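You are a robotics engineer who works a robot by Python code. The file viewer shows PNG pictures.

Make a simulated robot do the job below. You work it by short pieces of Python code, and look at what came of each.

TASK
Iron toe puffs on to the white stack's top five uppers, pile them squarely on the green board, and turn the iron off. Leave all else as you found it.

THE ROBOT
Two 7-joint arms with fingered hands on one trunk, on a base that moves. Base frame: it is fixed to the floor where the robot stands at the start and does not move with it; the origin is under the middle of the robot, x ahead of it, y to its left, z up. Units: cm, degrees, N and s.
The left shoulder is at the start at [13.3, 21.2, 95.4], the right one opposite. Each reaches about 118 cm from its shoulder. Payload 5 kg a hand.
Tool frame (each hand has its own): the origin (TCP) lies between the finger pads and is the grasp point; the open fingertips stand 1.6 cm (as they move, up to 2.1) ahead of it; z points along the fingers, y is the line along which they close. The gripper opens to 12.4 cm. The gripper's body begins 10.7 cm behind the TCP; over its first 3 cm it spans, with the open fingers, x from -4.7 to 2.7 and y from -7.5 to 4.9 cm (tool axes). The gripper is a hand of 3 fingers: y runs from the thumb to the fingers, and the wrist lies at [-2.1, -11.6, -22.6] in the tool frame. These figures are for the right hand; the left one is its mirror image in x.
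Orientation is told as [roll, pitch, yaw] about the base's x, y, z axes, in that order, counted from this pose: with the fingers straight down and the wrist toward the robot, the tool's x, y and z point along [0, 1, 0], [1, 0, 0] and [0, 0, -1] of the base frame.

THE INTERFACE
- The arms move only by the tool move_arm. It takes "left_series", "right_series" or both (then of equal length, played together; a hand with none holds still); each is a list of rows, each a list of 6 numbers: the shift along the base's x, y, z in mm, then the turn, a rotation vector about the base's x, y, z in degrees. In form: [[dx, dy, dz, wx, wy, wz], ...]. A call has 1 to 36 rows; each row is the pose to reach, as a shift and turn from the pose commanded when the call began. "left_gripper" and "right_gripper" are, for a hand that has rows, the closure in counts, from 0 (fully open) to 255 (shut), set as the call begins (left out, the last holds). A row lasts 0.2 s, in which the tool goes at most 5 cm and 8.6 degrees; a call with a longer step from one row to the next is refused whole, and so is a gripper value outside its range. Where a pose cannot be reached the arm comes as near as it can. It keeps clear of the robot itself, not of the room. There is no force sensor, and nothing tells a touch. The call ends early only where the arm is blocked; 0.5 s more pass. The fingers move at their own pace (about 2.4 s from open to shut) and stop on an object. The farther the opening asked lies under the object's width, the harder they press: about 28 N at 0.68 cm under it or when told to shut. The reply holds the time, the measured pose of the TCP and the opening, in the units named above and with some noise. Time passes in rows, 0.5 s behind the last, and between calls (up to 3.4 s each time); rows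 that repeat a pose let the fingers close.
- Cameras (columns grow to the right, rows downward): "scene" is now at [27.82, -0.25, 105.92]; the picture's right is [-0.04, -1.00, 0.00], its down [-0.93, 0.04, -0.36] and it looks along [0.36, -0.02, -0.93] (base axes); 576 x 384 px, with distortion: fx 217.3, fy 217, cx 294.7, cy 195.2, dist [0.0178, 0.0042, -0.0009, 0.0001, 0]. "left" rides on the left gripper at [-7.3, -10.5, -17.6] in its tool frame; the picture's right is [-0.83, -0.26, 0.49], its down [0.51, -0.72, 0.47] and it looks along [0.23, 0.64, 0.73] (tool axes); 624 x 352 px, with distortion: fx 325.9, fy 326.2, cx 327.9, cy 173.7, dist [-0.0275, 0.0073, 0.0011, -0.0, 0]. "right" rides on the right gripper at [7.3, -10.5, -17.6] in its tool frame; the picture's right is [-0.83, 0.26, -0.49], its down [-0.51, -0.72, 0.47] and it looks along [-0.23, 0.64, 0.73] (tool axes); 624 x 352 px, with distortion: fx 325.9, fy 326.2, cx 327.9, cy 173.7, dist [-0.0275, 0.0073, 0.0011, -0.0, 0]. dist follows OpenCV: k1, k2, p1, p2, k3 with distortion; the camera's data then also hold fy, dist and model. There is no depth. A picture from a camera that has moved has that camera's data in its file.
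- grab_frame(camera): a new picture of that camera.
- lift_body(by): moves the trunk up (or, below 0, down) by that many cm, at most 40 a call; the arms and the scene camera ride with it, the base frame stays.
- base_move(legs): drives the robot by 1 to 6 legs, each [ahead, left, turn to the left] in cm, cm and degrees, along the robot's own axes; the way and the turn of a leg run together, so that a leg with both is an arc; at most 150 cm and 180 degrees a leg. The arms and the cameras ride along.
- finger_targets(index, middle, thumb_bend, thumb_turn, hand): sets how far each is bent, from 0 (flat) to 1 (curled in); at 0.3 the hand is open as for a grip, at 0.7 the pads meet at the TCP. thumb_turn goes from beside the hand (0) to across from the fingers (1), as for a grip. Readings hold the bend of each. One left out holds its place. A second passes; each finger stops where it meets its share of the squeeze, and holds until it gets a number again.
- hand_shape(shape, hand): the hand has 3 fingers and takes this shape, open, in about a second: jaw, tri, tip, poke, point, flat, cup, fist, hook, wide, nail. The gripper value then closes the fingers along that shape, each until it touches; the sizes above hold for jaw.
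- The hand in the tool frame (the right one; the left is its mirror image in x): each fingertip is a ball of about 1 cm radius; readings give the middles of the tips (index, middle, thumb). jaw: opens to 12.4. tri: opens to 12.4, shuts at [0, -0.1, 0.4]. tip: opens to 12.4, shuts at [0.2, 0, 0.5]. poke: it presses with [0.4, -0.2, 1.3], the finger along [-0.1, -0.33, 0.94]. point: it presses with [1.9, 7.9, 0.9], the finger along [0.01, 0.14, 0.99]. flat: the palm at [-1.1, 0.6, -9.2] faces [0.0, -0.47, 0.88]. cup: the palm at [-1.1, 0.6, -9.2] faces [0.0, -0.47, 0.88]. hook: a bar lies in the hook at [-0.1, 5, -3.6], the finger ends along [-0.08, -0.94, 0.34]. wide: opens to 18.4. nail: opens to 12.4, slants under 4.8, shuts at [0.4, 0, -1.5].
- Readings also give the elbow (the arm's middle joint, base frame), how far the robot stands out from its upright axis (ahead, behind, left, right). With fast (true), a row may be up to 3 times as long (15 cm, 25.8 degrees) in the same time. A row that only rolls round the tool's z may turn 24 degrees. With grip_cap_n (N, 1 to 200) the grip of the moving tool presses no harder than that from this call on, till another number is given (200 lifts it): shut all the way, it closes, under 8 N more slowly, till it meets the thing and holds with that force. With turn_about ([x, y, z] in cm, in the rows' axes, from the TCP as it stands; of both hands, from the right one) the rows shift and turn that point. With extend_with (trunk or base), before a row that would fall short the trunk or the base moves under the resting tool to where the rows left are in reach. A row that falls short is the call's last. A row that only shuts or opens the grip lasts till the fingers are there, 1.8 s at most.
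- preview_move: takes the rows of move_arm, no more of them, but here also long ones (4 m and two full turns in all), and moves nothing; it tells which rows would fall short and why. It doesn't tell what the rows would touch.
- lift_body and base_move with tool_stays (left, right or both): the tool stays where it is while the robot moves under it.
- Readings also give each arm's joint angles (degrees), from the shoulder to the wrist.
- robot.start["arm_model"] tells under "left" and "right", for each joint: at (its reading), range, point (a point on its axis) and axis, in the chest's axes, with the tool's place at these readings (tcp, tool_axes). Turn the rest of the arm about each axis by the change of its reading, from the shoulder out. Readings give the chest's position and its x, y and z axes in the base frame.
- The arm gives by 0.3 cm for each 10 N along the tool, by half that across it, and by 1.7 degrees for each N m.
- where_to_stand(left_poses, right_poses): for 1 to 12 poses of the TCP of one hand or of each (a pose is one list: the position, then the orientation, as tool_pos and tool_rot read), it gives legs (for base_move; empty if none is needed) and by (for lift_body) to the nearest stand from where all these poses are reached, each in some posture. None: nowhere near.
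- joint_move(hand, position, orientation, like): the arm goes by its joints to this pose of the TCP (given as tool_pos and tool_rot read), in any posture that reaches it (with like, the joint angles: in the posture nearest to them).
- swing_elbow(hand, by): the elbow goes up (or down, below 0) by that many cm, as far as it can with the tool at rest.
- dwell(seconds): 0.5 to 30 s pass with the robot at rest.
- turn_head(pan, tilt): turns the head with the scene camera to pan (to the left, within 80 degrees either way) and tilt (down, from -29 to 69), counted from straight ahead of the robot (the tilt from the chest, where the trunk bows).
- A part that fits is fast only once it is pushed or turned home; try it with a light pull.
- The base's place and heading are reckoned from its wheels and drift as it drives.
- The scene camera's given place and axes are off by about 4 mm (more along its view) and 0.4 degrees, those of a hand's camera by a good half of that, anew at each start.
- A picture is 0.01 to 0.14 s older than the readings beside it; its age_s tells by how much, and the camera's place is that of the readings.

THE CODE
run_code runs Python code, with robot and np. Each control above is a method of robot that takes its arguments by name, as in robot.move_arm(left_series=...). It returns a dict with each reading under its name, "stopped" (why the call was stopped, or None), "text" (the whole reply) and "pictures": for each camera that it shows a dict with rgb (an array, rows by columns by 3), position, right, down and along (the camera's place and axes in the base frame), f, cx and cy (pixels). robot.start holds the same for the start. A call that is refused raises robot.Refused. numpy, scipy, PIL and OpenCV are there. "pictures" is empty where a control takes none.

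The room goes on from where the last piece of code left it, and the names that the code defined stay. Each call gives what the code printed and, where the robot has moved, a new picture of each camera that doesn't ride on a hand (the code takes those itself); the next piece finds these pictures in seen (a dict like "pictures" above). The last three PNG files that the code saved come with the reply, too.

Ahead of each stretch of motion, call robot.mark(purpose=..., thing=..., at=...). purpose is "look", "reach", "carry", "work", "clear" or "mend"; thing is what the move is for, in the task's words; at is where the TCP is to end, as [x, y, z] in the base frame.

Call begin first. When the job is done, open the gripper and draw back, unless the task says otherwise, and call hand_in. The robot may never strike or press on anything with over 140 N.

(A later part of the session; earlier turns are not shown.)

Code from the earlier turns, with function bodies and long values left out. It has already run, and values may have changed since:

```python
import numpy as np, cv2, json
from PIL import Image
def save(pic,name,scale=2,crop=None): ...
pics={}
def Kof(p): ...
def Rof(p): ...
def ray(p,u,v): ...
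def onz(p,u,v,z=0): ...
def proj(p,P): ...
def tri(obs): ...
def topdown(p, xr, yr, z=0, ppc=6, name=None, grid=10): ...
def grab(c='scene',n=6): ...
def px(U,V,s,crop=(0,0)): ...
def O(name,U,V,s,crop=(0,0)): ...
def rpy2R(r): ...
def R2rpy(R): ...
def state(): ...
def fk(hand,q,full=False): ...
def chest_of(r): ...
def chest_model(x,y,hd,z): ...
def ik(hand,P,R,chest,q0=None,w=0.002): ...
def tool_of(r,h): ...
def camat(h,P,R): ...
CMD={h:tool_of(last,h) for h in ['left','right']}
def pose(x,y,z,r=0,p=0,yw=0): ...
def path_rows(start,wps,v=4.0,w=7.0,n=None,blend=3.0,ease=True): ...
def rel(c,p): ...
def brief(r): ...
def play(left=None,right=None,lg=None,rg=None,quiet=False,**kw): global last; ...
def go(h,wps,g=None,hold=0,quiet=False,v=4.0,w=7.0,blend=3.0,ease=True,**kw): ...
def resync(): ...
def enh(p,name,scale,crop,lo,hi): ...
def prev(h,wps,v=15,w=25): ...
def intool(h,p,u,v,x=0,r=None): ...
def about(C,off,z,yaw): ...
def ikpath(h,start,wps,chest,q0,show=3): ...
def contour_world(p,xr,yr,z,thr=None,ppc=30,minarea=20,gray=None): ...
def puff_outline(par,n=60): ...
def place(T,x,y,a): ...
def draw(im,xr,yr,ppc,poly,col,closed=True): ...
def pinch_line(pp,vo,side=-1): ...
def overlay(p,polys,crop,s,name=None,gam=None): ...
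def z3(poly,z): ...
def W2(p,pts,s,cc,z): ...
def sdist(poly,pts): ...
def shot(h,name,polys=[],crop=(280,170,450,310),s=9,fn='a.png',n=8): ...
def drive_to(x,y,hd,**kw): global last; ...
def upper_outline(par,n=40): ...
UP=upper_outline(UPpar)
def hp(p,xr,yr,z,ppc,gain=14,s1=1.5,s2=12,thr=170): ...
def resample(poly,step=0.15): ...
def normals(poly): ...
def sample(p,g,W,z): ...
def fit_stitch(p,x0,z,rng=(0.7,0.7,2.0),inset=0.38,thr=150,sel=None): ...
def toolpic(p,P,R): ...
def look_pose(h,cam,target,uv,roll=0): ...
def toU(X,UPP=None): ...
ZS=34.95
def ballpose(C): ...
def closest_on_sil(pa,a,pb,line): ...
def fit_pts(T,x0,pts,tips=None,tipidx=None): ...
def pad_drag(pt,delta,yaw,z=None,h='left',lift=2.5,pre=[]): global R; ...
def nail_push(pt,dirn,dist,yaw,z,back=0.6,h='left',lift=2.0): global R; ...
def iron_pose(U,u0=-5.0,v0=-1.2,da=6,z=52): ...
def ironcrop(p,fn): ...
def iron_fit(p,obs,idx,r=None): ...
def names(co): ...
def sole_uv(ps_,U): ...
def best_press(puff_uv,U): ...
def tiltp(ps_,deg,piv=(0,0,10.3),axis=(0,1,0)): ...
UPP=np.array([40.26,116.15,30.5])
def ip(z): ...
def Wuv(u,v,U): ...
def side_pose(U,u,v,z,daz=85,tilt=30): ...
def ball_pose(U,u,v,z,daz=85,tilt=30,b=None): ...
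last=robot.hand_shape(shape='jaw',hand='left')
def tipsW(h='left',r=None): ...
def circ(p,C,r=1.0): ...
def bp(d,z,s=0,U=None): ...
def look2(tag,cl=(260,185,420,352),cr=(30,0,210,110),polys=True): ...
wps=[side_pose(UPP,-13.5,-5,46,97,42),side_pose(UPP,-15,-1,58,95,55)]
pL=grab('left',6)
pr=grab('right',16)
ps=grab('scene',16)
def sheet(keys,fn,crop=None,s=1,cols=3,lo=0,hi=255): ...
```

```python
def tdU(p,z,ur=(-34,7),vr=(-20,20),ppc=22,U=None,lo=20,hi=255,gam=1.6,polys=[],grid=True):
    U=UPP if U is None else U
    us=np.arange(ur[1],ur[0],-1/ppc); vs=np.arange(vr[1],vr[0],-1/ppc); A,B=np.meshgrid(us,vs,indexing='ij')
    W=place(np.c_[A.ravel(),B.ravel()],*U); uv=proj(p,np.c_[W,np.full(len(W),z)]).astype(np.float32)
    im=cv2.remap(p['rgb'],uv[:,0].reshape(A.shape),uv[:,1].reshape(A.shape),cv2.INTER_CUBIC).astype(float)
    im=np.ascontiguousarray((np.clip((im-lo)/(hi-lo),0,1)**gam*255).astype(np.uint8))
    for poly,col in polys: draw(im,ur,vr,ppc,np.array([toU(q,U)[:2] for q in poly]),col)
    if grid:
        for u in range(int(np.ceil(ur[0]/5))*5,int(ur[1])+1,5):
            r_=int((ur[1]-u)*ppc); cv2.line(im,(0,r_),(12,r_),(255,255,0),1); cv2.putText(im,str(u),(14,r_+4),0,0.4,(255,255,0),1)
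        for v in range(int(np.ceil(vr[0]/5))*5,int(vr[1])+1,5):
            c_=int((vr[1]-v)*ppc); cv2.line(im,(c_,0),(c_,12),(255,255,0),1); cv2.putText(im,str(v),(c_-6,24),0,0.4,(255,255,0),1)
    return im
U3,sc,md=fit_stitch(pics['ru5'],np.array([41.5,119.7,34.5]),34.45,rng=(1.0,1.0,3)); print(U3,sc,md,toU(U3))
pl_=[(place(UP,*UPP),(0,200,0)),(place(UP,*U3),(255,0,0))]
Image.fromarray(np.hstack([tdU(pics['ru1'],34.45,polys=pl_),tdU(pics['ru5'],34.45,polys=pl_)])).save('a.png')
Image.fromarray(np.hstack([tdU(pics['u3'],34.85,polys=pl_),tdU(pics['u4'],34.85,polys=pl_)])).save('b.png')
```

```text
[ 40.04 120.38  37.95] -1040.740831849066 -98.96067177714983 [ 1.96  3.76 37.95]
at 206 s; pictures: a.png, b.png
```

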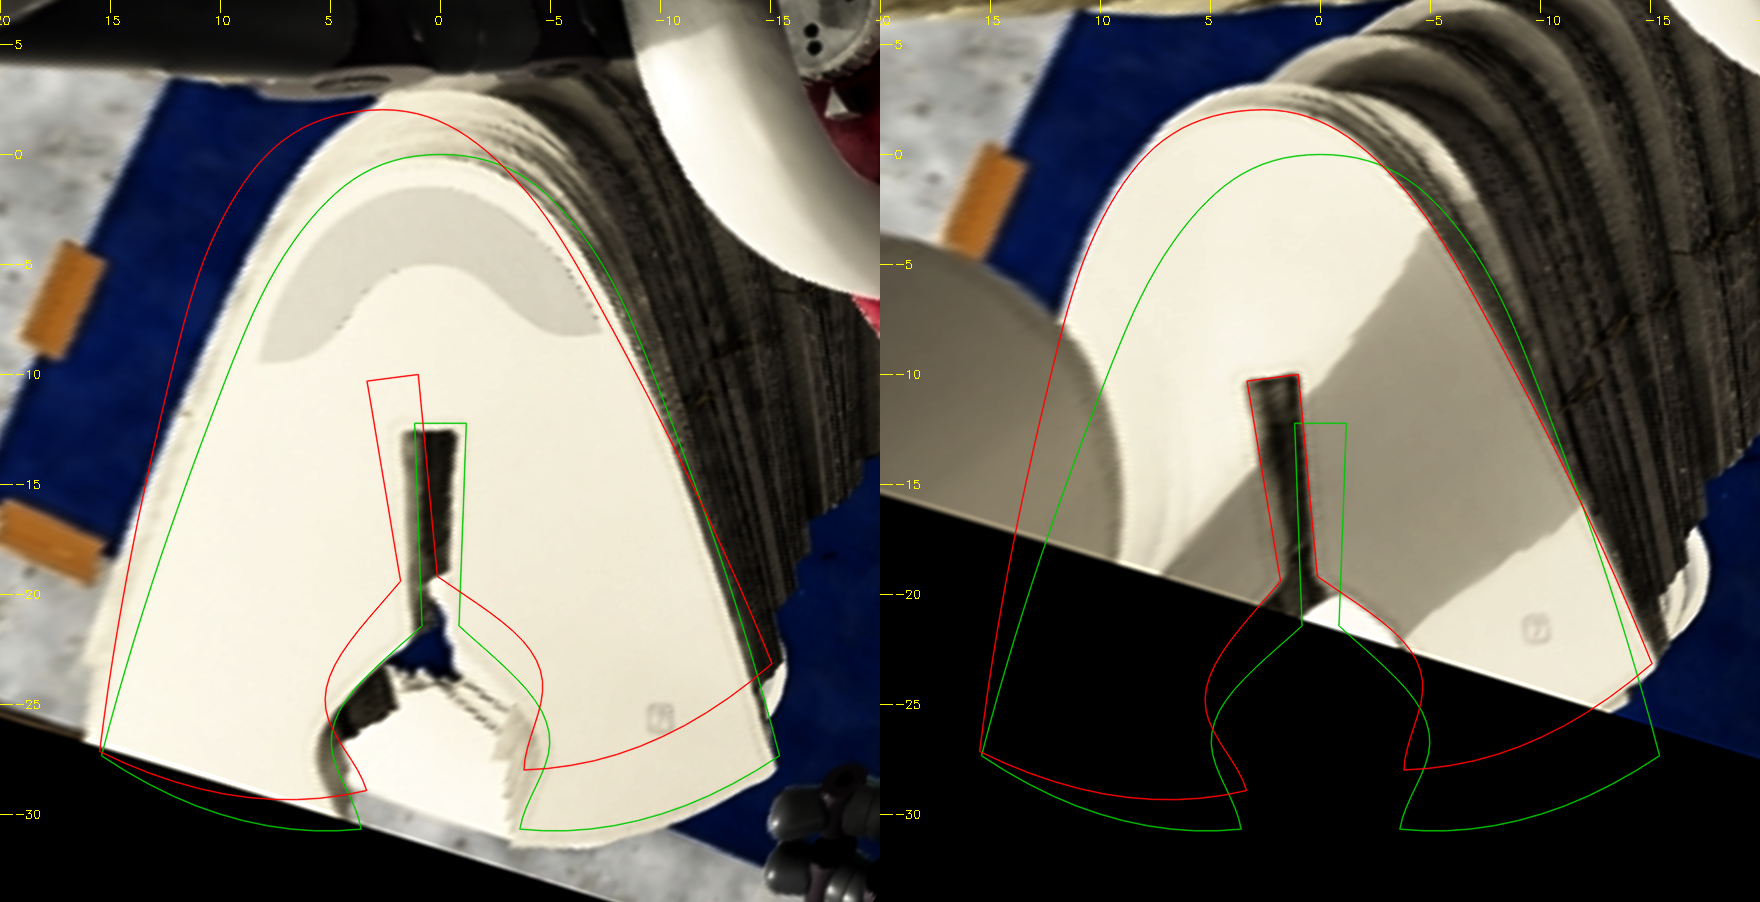

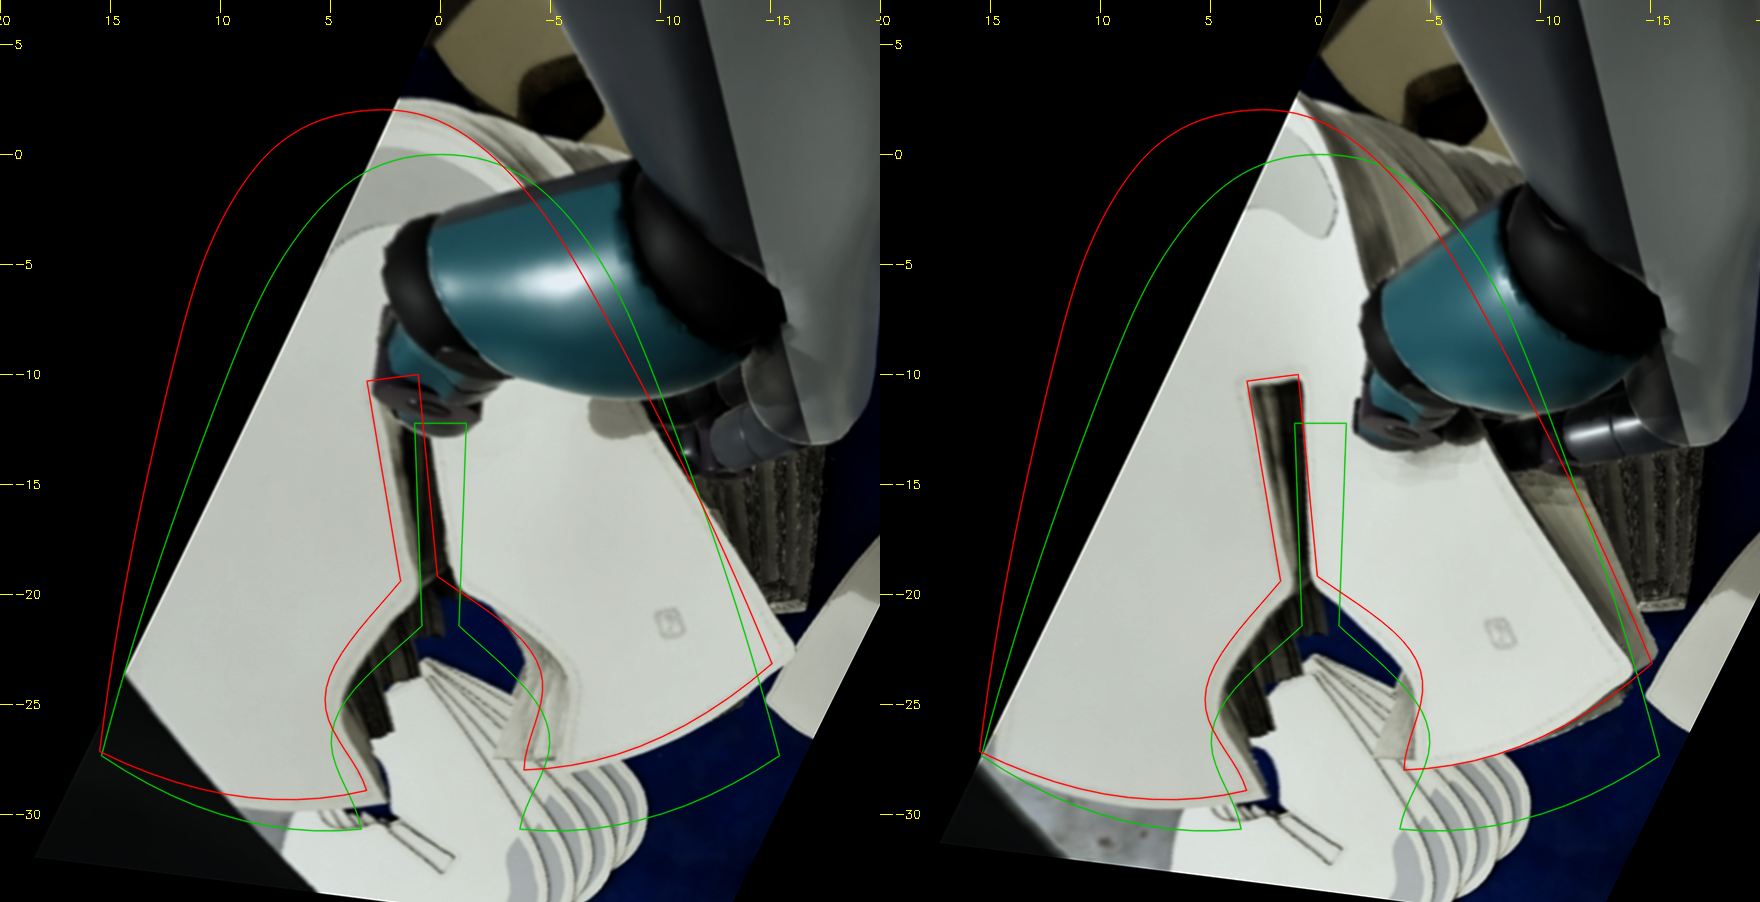

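```python
def in_left_tool(p,U,V,s,crop,xt,PR):
    P_,R_=PR; o=R_.T@(p['position']-P_); d=R_.T@ray(p,*px(U,V,s,crop)); return o+d*(xt-o[0])/d[0]
PR2=(np.array([21.52,89.79,38.84]),rpy2R([-0.3,59.7,-64.7]))
for nm,U,V in [('DIP',342,370),('PIP',82,415)]:
    t=in_left_tool(pics['ru2'],U,V,1300/180,(30,0),1.45+1.1,PR2); print(nm,np.round(t,2),'world z',np.round((PR2[1]@t+PR2[0])[2],2))
PR3=(np.array([32.22,102.94,38.78]),rpy2R([0,59.8,-52.2]))
p=pics['ru3']
T3=np.array([[-0.82,3.02,0.5],[1.43,3.01,0.38]])@PR3[1].T+PR3[0]
overlay(p,[(circ(p,t),(255,0,0)) for t in T3]+[(z3(place(UP,*U3),34.45),(0,200,0))],(150,20,260,100),12,'a.png',gam=0.7)
enh(pics['su5'],'b.png',14,(300,100,400,165),90,220)
```

```text
DIP [ 2.55  4.5  -0.96] world z 35.43
PIP [ 2.55  5.96 -4.21] world z 35.81
at 206 s; pictures: a.png, b.png
```

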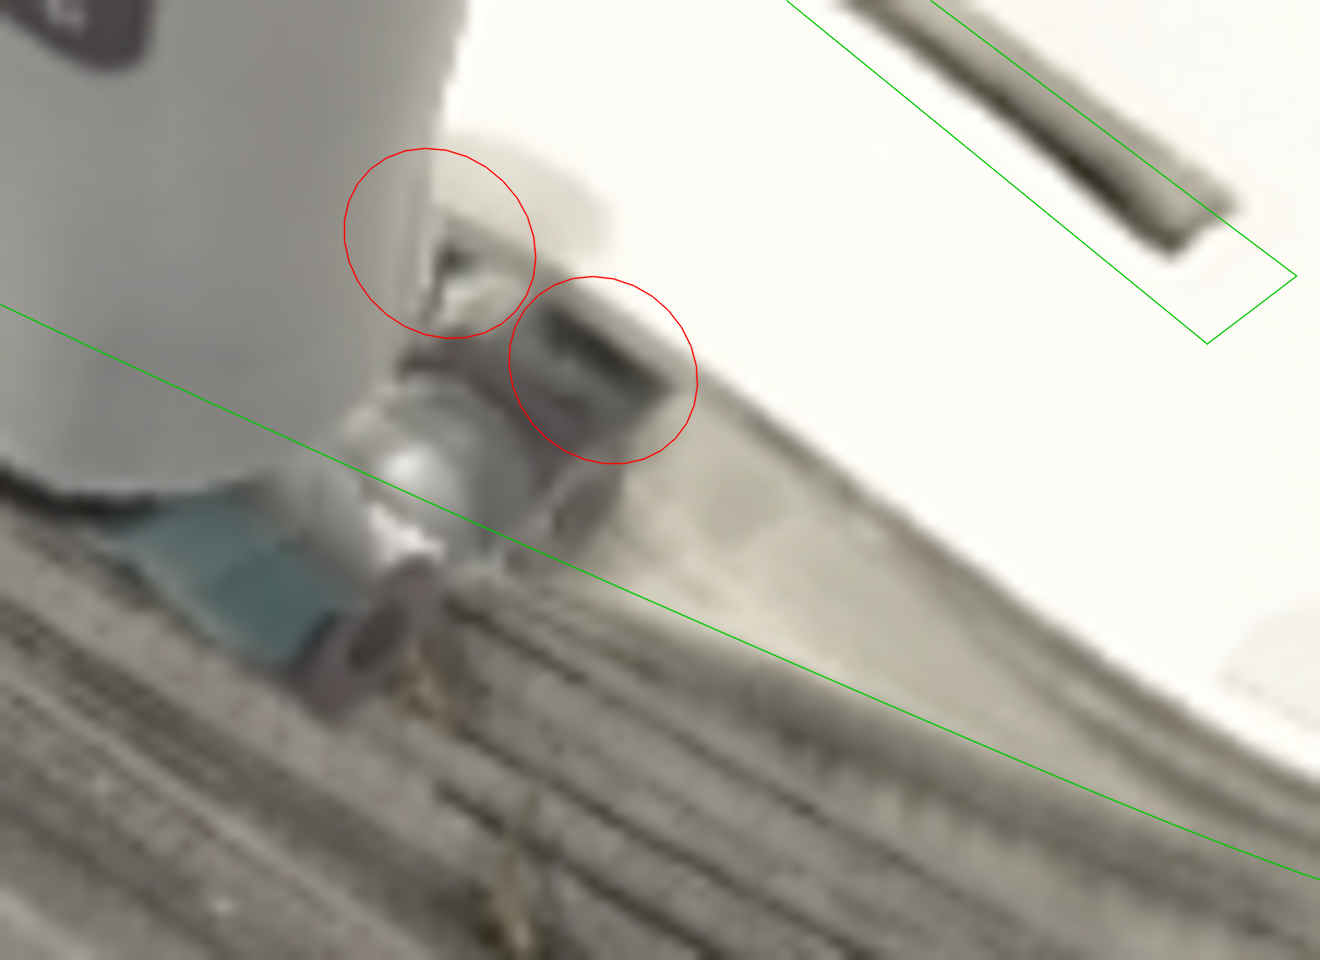

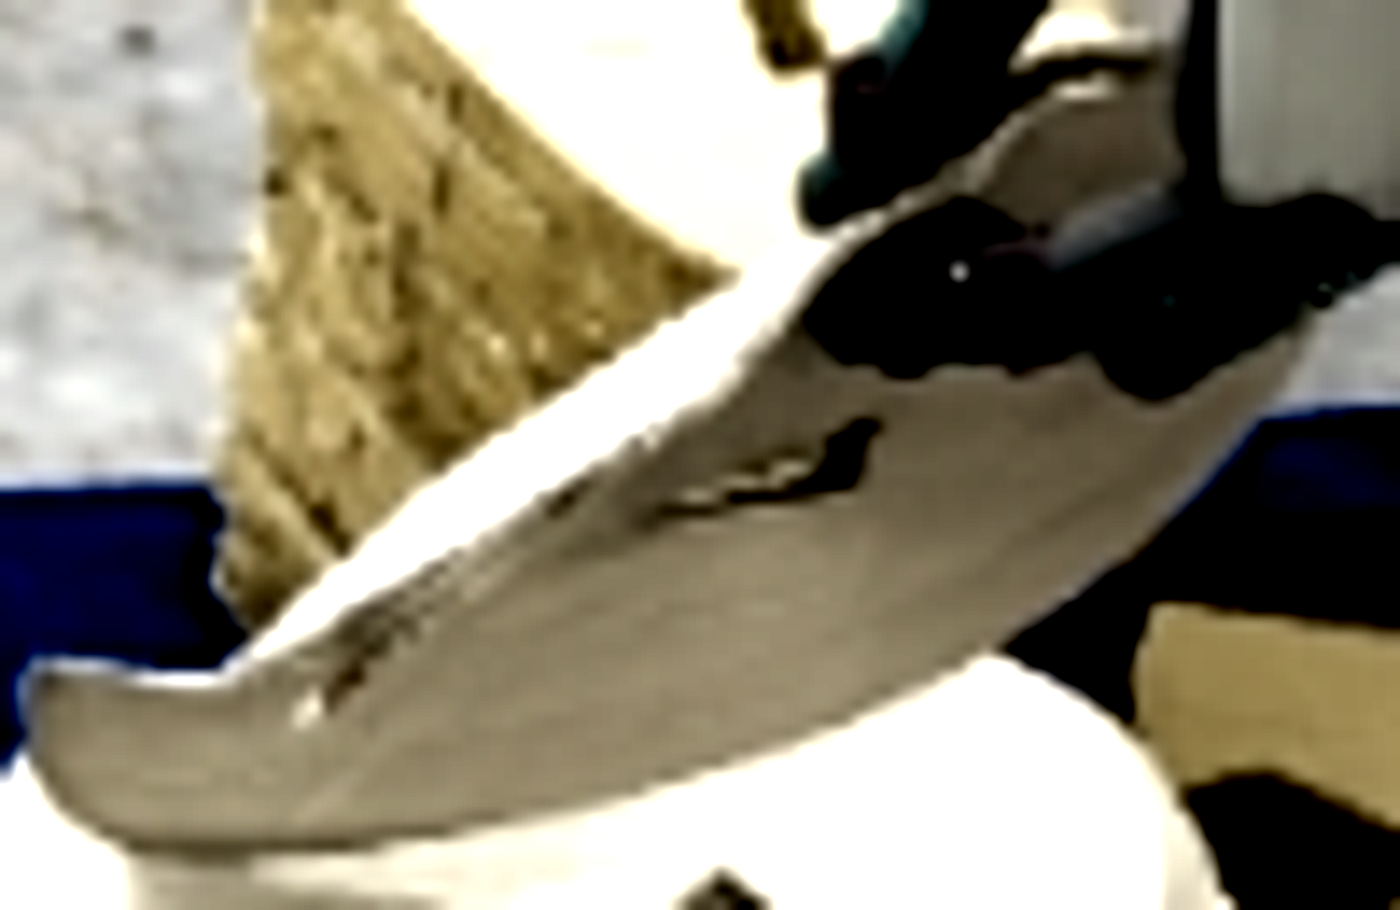

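```python
ps=pics['su5']
print('far corner if touching',toU(onz(ps,308-2.5,160.5-1,34.6)))
wps=[side_pose(UPP,-17.5,1.5,61,93,55),side_pose(UPP,-22.3,5.0,60.5,91.5,55),side_pose(UPP,-22.3,4.8,57.4,91.5,55),side_pose(UPP,-18.9,-2.1,49.6,91.5,48),side_pose(UPP,-16.9,-5.8,43.6,91.5,39)]
rows=path_rows(CMD['left'],wps,v=2.2,w=4,blend=1.5)
print(robot.preview_move(left_series=[rel(CMD['left'],p) for p in rows])['text'][:200])
robot.mark(purpose='mend',thing='two uppers taken at once (lay them back)',at=[float(v) for v in np.round(side_pose(UPP,-15.9,-8.2,38)[0],1)])
play(left=rows)
pL=grab('left',6); pics['u6']=pL; save(pL,'a_left.png',2)
pr=grab('right',6); pics['ru6']=pr; save(pr,'a_right.png',2)
Image.fromarray(np.hstack([tdU(pL,34.9,polys=pl_),tdU(pr,34.9,polys=pl_)])).save('a.png')
```

```text
far corner if touching [-23.75  11.78  34.6 ]
every row is in reach
left fingertips at the last pose, as now bent (base frame): [[27.9, 102.1, 42.4], [29.9, 103.6, 42.7], [28.1, 103.6, 44.0]]
left [28.7, 102.59, 43.49] [-0.4, 50.9, -58.4] w 0.02 q [124.0, 3.6, -92.6, 82.2, -115.4, 91.1, 116.3] cmd-err [ 0.06  0.01 -0.11]
right [65.96, 99.02, 50.94] [-0.2, 0.0, 134.9] w 1.91 q [-29.1, 105.4, 61.7, 87.3, 124.3, -48.0, -53.2] cmd-err [-0.04  0.02 -0.06]
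t 210.2 base [8.23, 22.49, 85.6] chest [9.38, 37.52, 84.45] stopped None
at 211 s; pictures: scene, a_left.png, a_right.png, a.png
```

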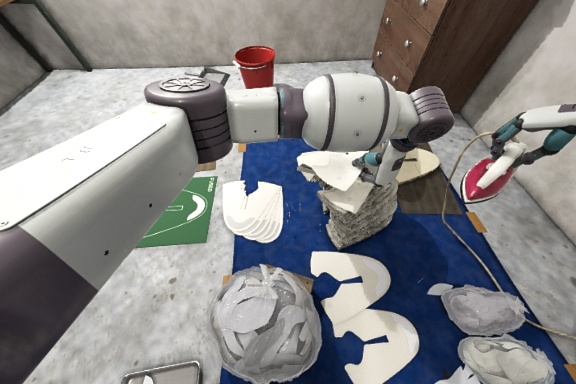

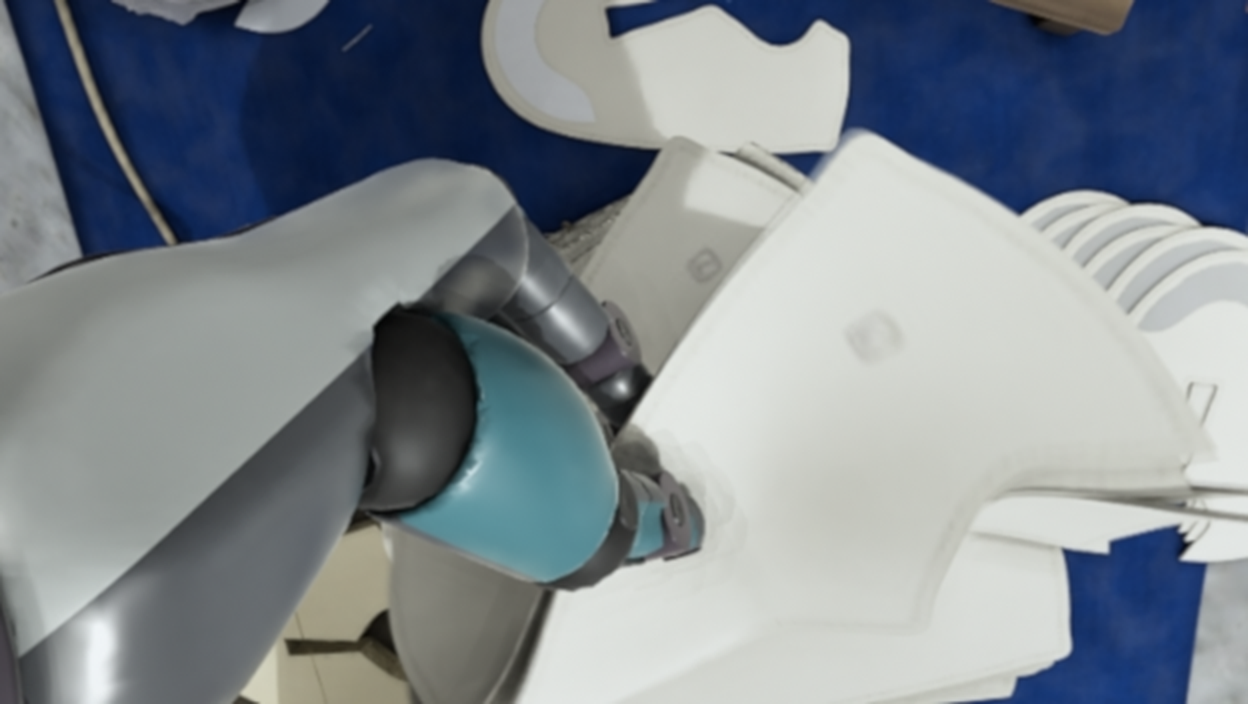

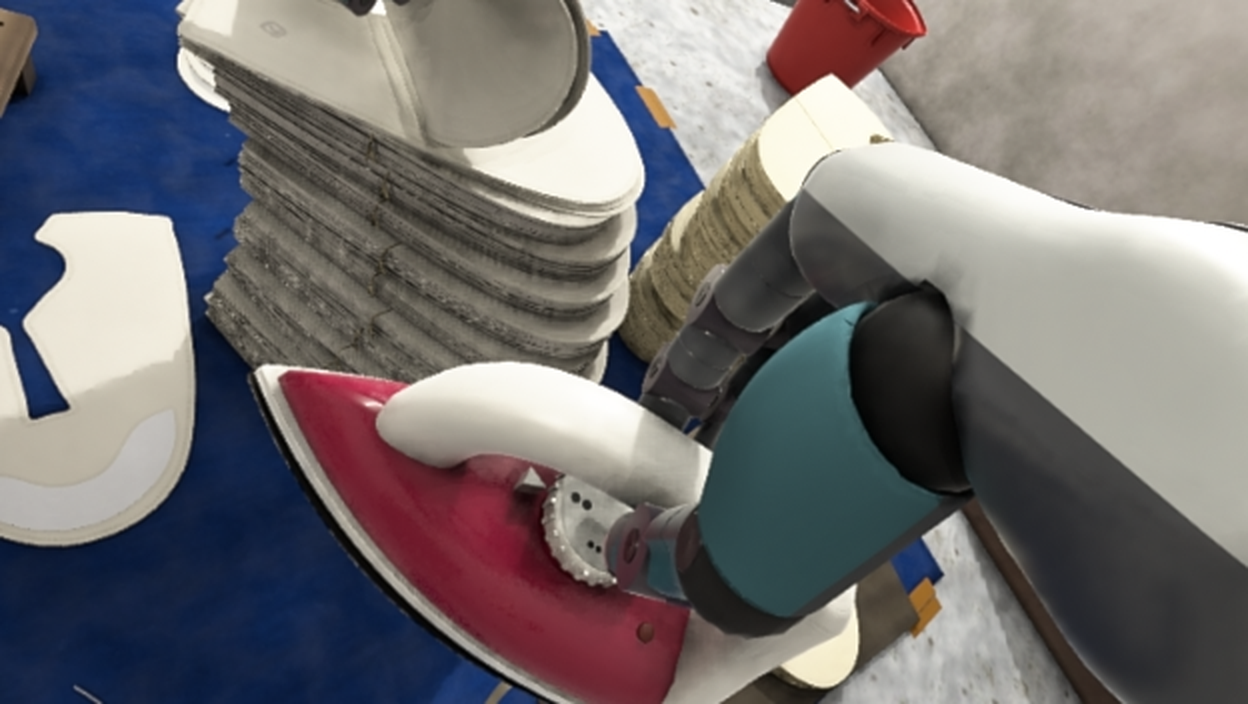

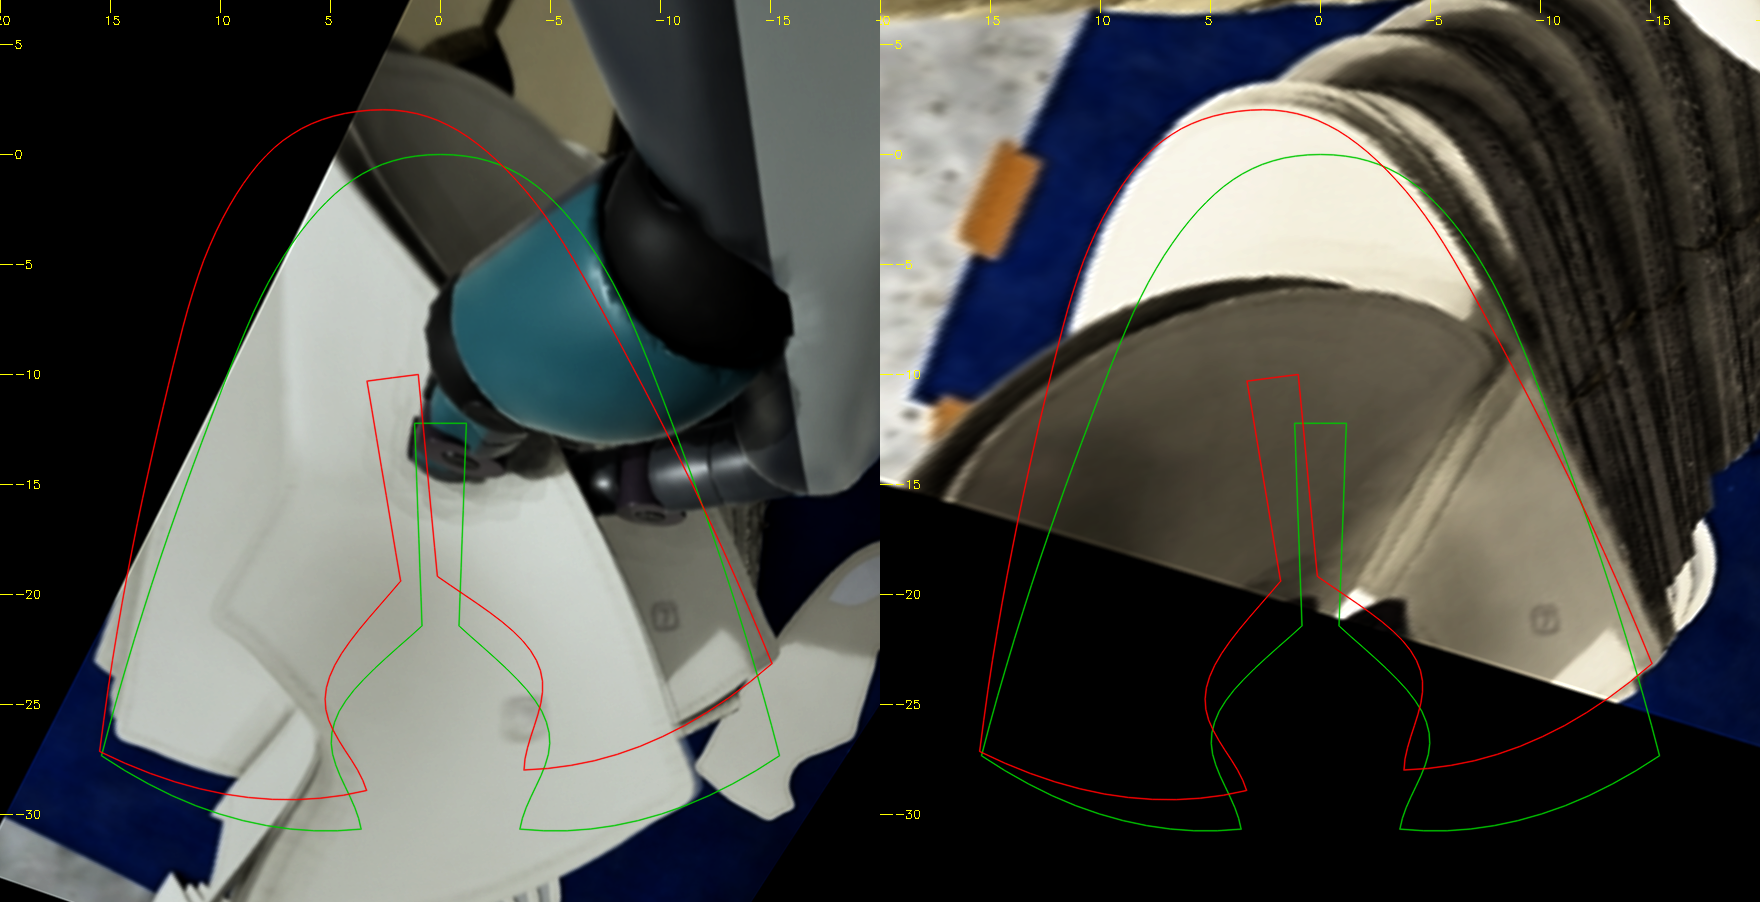

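```python
ps=grab('scene',6); pics['su6']=ps; enh(ps,'b.png',9,(280,120,420,230),40,255)
wps=[side_pose(UPP,-17,-5,52,91.5,42),side_pose(UPP,-17,-3,65,91.5,42)]
rows=path_rows(CMD['left'],wps,v=2.5,w=4,blend=1.5)
t=robot.preview_move(left_series=[rel(CMD['left'],p) for p in rows])['text']; print(t[:300])
assert t.startswith('every')
robot.mark(purpose='mend',thing='two uppers taken at once (free the curled edge)',at=[float(v) for v in np.round(rows[-1][0],1)])
play(left=rows)
pr=grab('right',4); pics['ru7']=pr; save(pr,'a_right.png',2)
ps=grab('scene',4); pics['su7']=ps; enh(ps,'a.png',6,(250,50,450,230),40,255)
```

```text
every row is in reach
left fingertips at the last pose, as now bent (base frame): [[26.5, 104.4, 63.8], [28.4, 105.9, 64.1], [26.5, 106.0, 65.4]]
left [27.09, 105.21, 64.81] [-0.2, 47.9, -58.5] w 0.02 q [138.7, 5.9, -84.7, 82.8, -99.6, 99.8, 111.9] cmd-err [-0.04  0.27 -0.19]
right [65.97, 99.03, 50.92] [-0.2, 0.0, 134.9] w 1.9 q [-29.3, 105.4, 61.7, 87.2, 124.3, -47.9, -53.3] cmd-err [-0.03  0.03 -0.08]
t 213.2 base [8.23, 22.49, 85.6] chest [9.39, 37.74, 84.59] stopped None
at 217 s; pictures: scene, b.png, a_right.png, a.png
```

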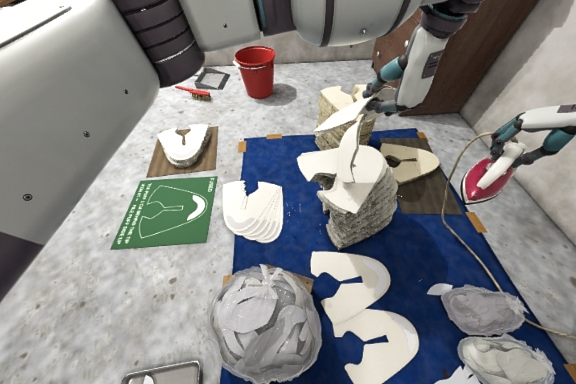

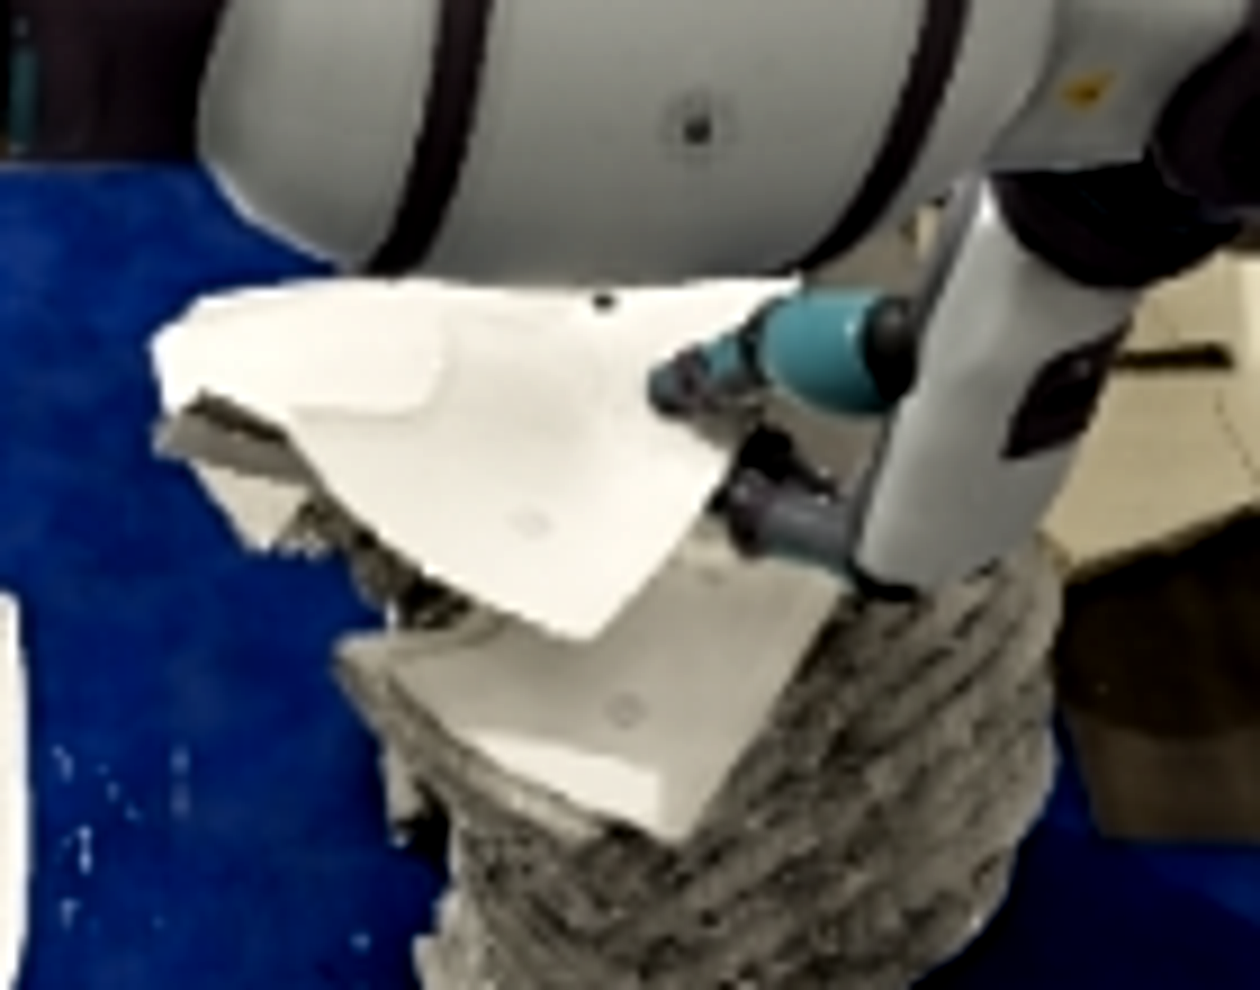

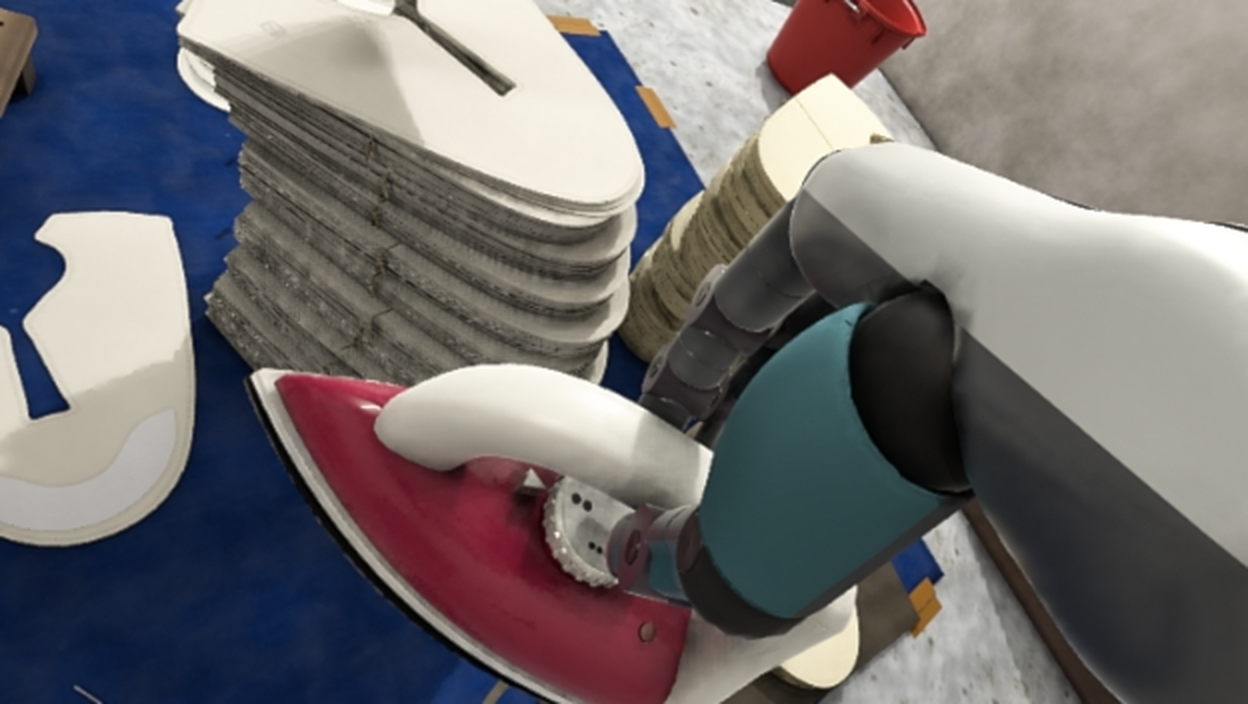

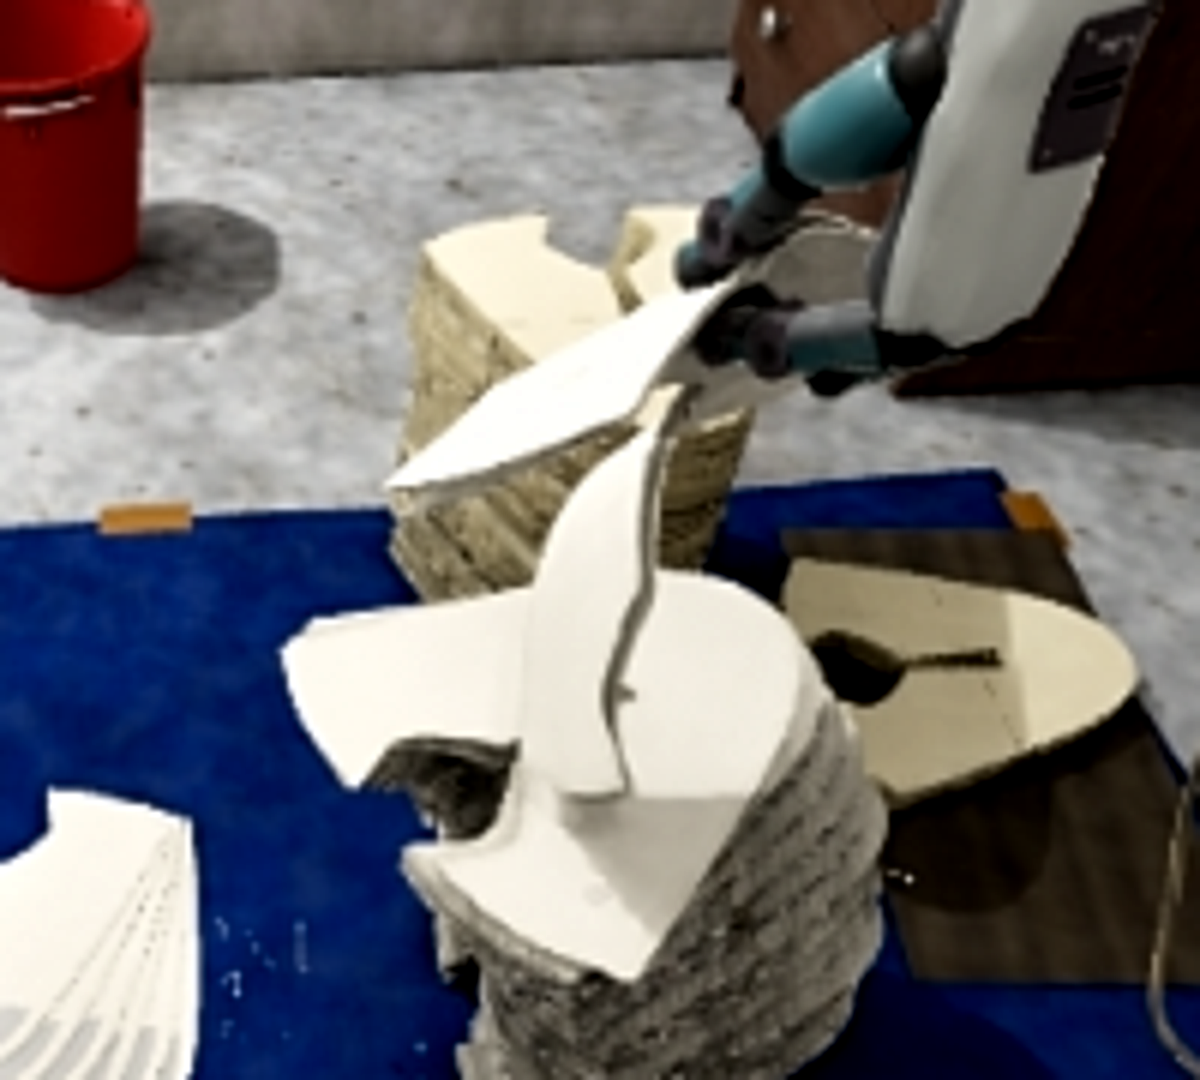

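```python
ps=grab('scene',12); pics['su7']=ps; enh(ps,'a.png',9,(300,80,410,200),60,255)
pL=grab('left',4); pics['u7']=pL; save(pL,'a_left.png',2)
for z in (36,38,40,42,44): print(z,[np.round(toU(onz(ps,u-2.5,v-1,z)),1) for u,v in [(344,182.5),(354.5,182.5)]])
print(toU(tool_of(last,'left')[0]), proj(ps,tipsW()))
```

```text
36 [array([-19.2,  -4.3,  36. ]), array([-16.1,  -6.1,  36. ])]
38 [array([-20.5,  -5.5,  38. ]), array([-17.5,  -7.2,  38. ])]
40 [array([-21.8,  -6.6,  40. ]), array([-18.9,  -8.2,  40. ])]
42 [array([-23.1,  -7.7,  42. ]), array([-20.3,  -9.3,  42. ])]
44 [array([-24.3,  -8.8,  44. ]), array([-21.7, -10.3,  44. ])]
[-16.9   -2.74  64.81] [[363.23 103.68]
 [370.48  99.12]
 [363.99  94.27]]
at 217 s; pictures: a.png, a_left.png
```

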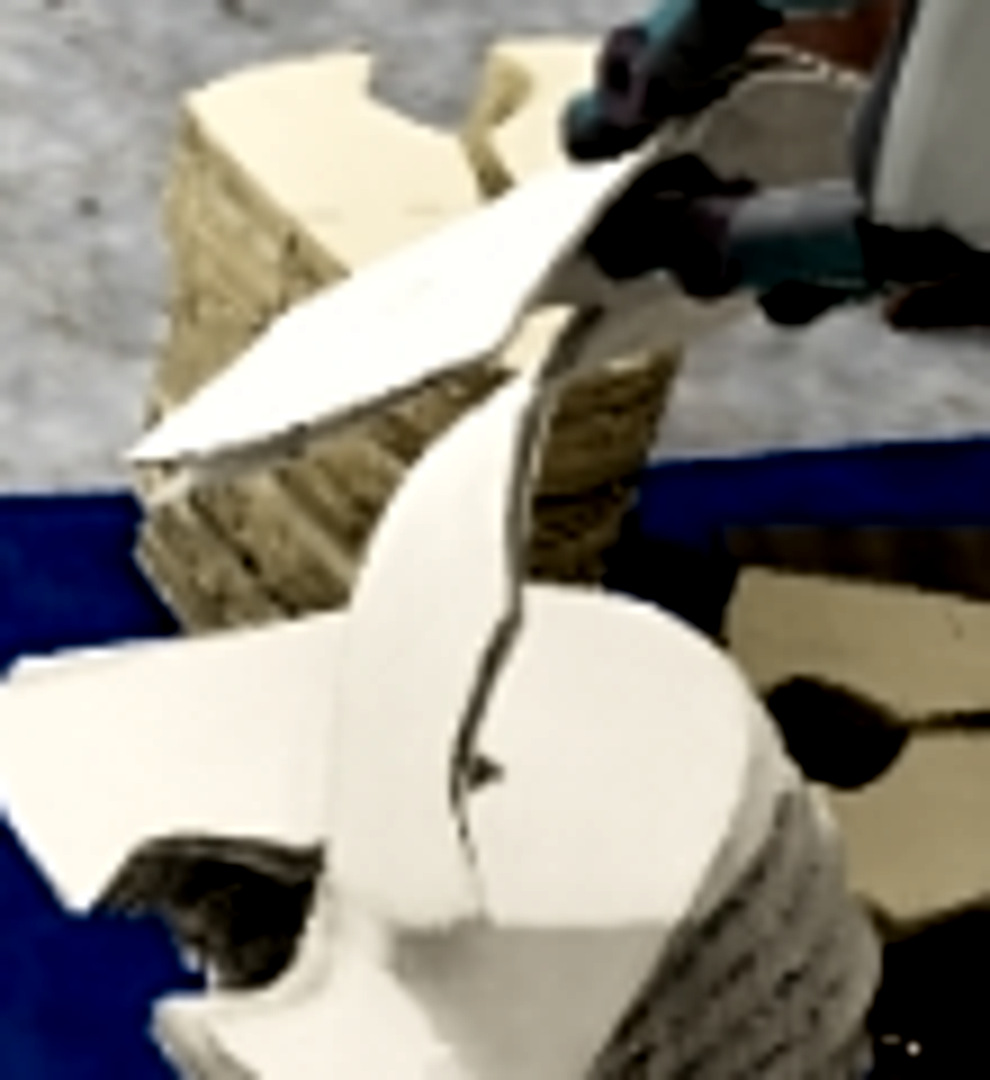

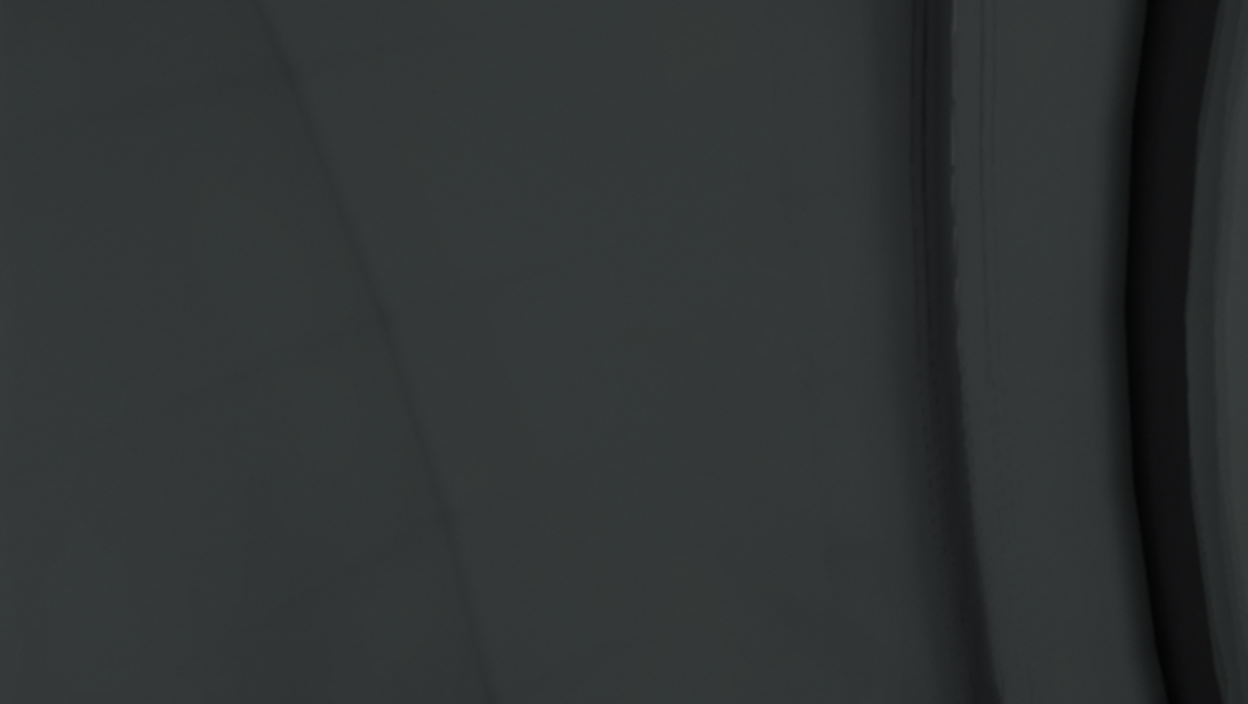

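```python
wps=[side_pose(UPP,-27.6,9.3,66,91.5,42),side_pose(UPP,-27.6,9.3,62.5,91.5,42),side_pose(UPP,-24.5,7.8,58.3,91.5,42),side_pose(UPP,-19.5,3,53.5,91.5,42)]
rows=path_rows(CMD['left'],wps[:1],v=2.5,w=4); rows+=path_rows(rows[-1],wps[1:],v=1.6,w=4,blend=1.5)
t=robot.preview_move(left_series=[rel(CMD['left'],p) for p in rows])['text']; print(t[:300])
assert t.startswith('every')
robot.mark(purpose='mend',thing='two uppers taken at once (lay them back)',at=[float(v) for v in np.round(side_pose(UPP,-15.7,-8.3,38)[0],1)])
play(left=rows)
pr=grab('right',4); pics['ru8']=pr; save(pr,'a_right.png',2)
pL=grab('left',4); pics['u8']=pL; save(pL,'a_left.png',2)
ps=grab('scene',4); pics['su8']=ps; enh(ps,'a.png',7,(250,90,430,230),40,255)
```

```text
every row is in reach
left fingertips at the last pose, as now bent (base frame): [[21.3, 108.3, 52.3], [23.2, 109.8, 52.6], [21.4, 109.8, 53.8]]
left [21.96, 108.95, 53.34] [-0.3, 47.7, -58.0] w 0.02 q [131.6, 11.0, -88.9, 82.5, -106.1, 92.7, 108.1] cmd-err [ 0.02  0.11 -0.16]
right [65.98, 99.03, 50.92] [-0.2, 0.0, 134.9] w 1.83 q [-29.1, 105.4, 61.7, 87.3, 124.2, -48.0, -53.2] cmd-err [-0.02  0.03 -0.08]
t 222.6 base [8.23, 22.49, 85.6] chest [9.43, 37.72, 84.59] stopped None
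at 224 s; pictures: scene, a_right.png, a_left.png, a.png
```

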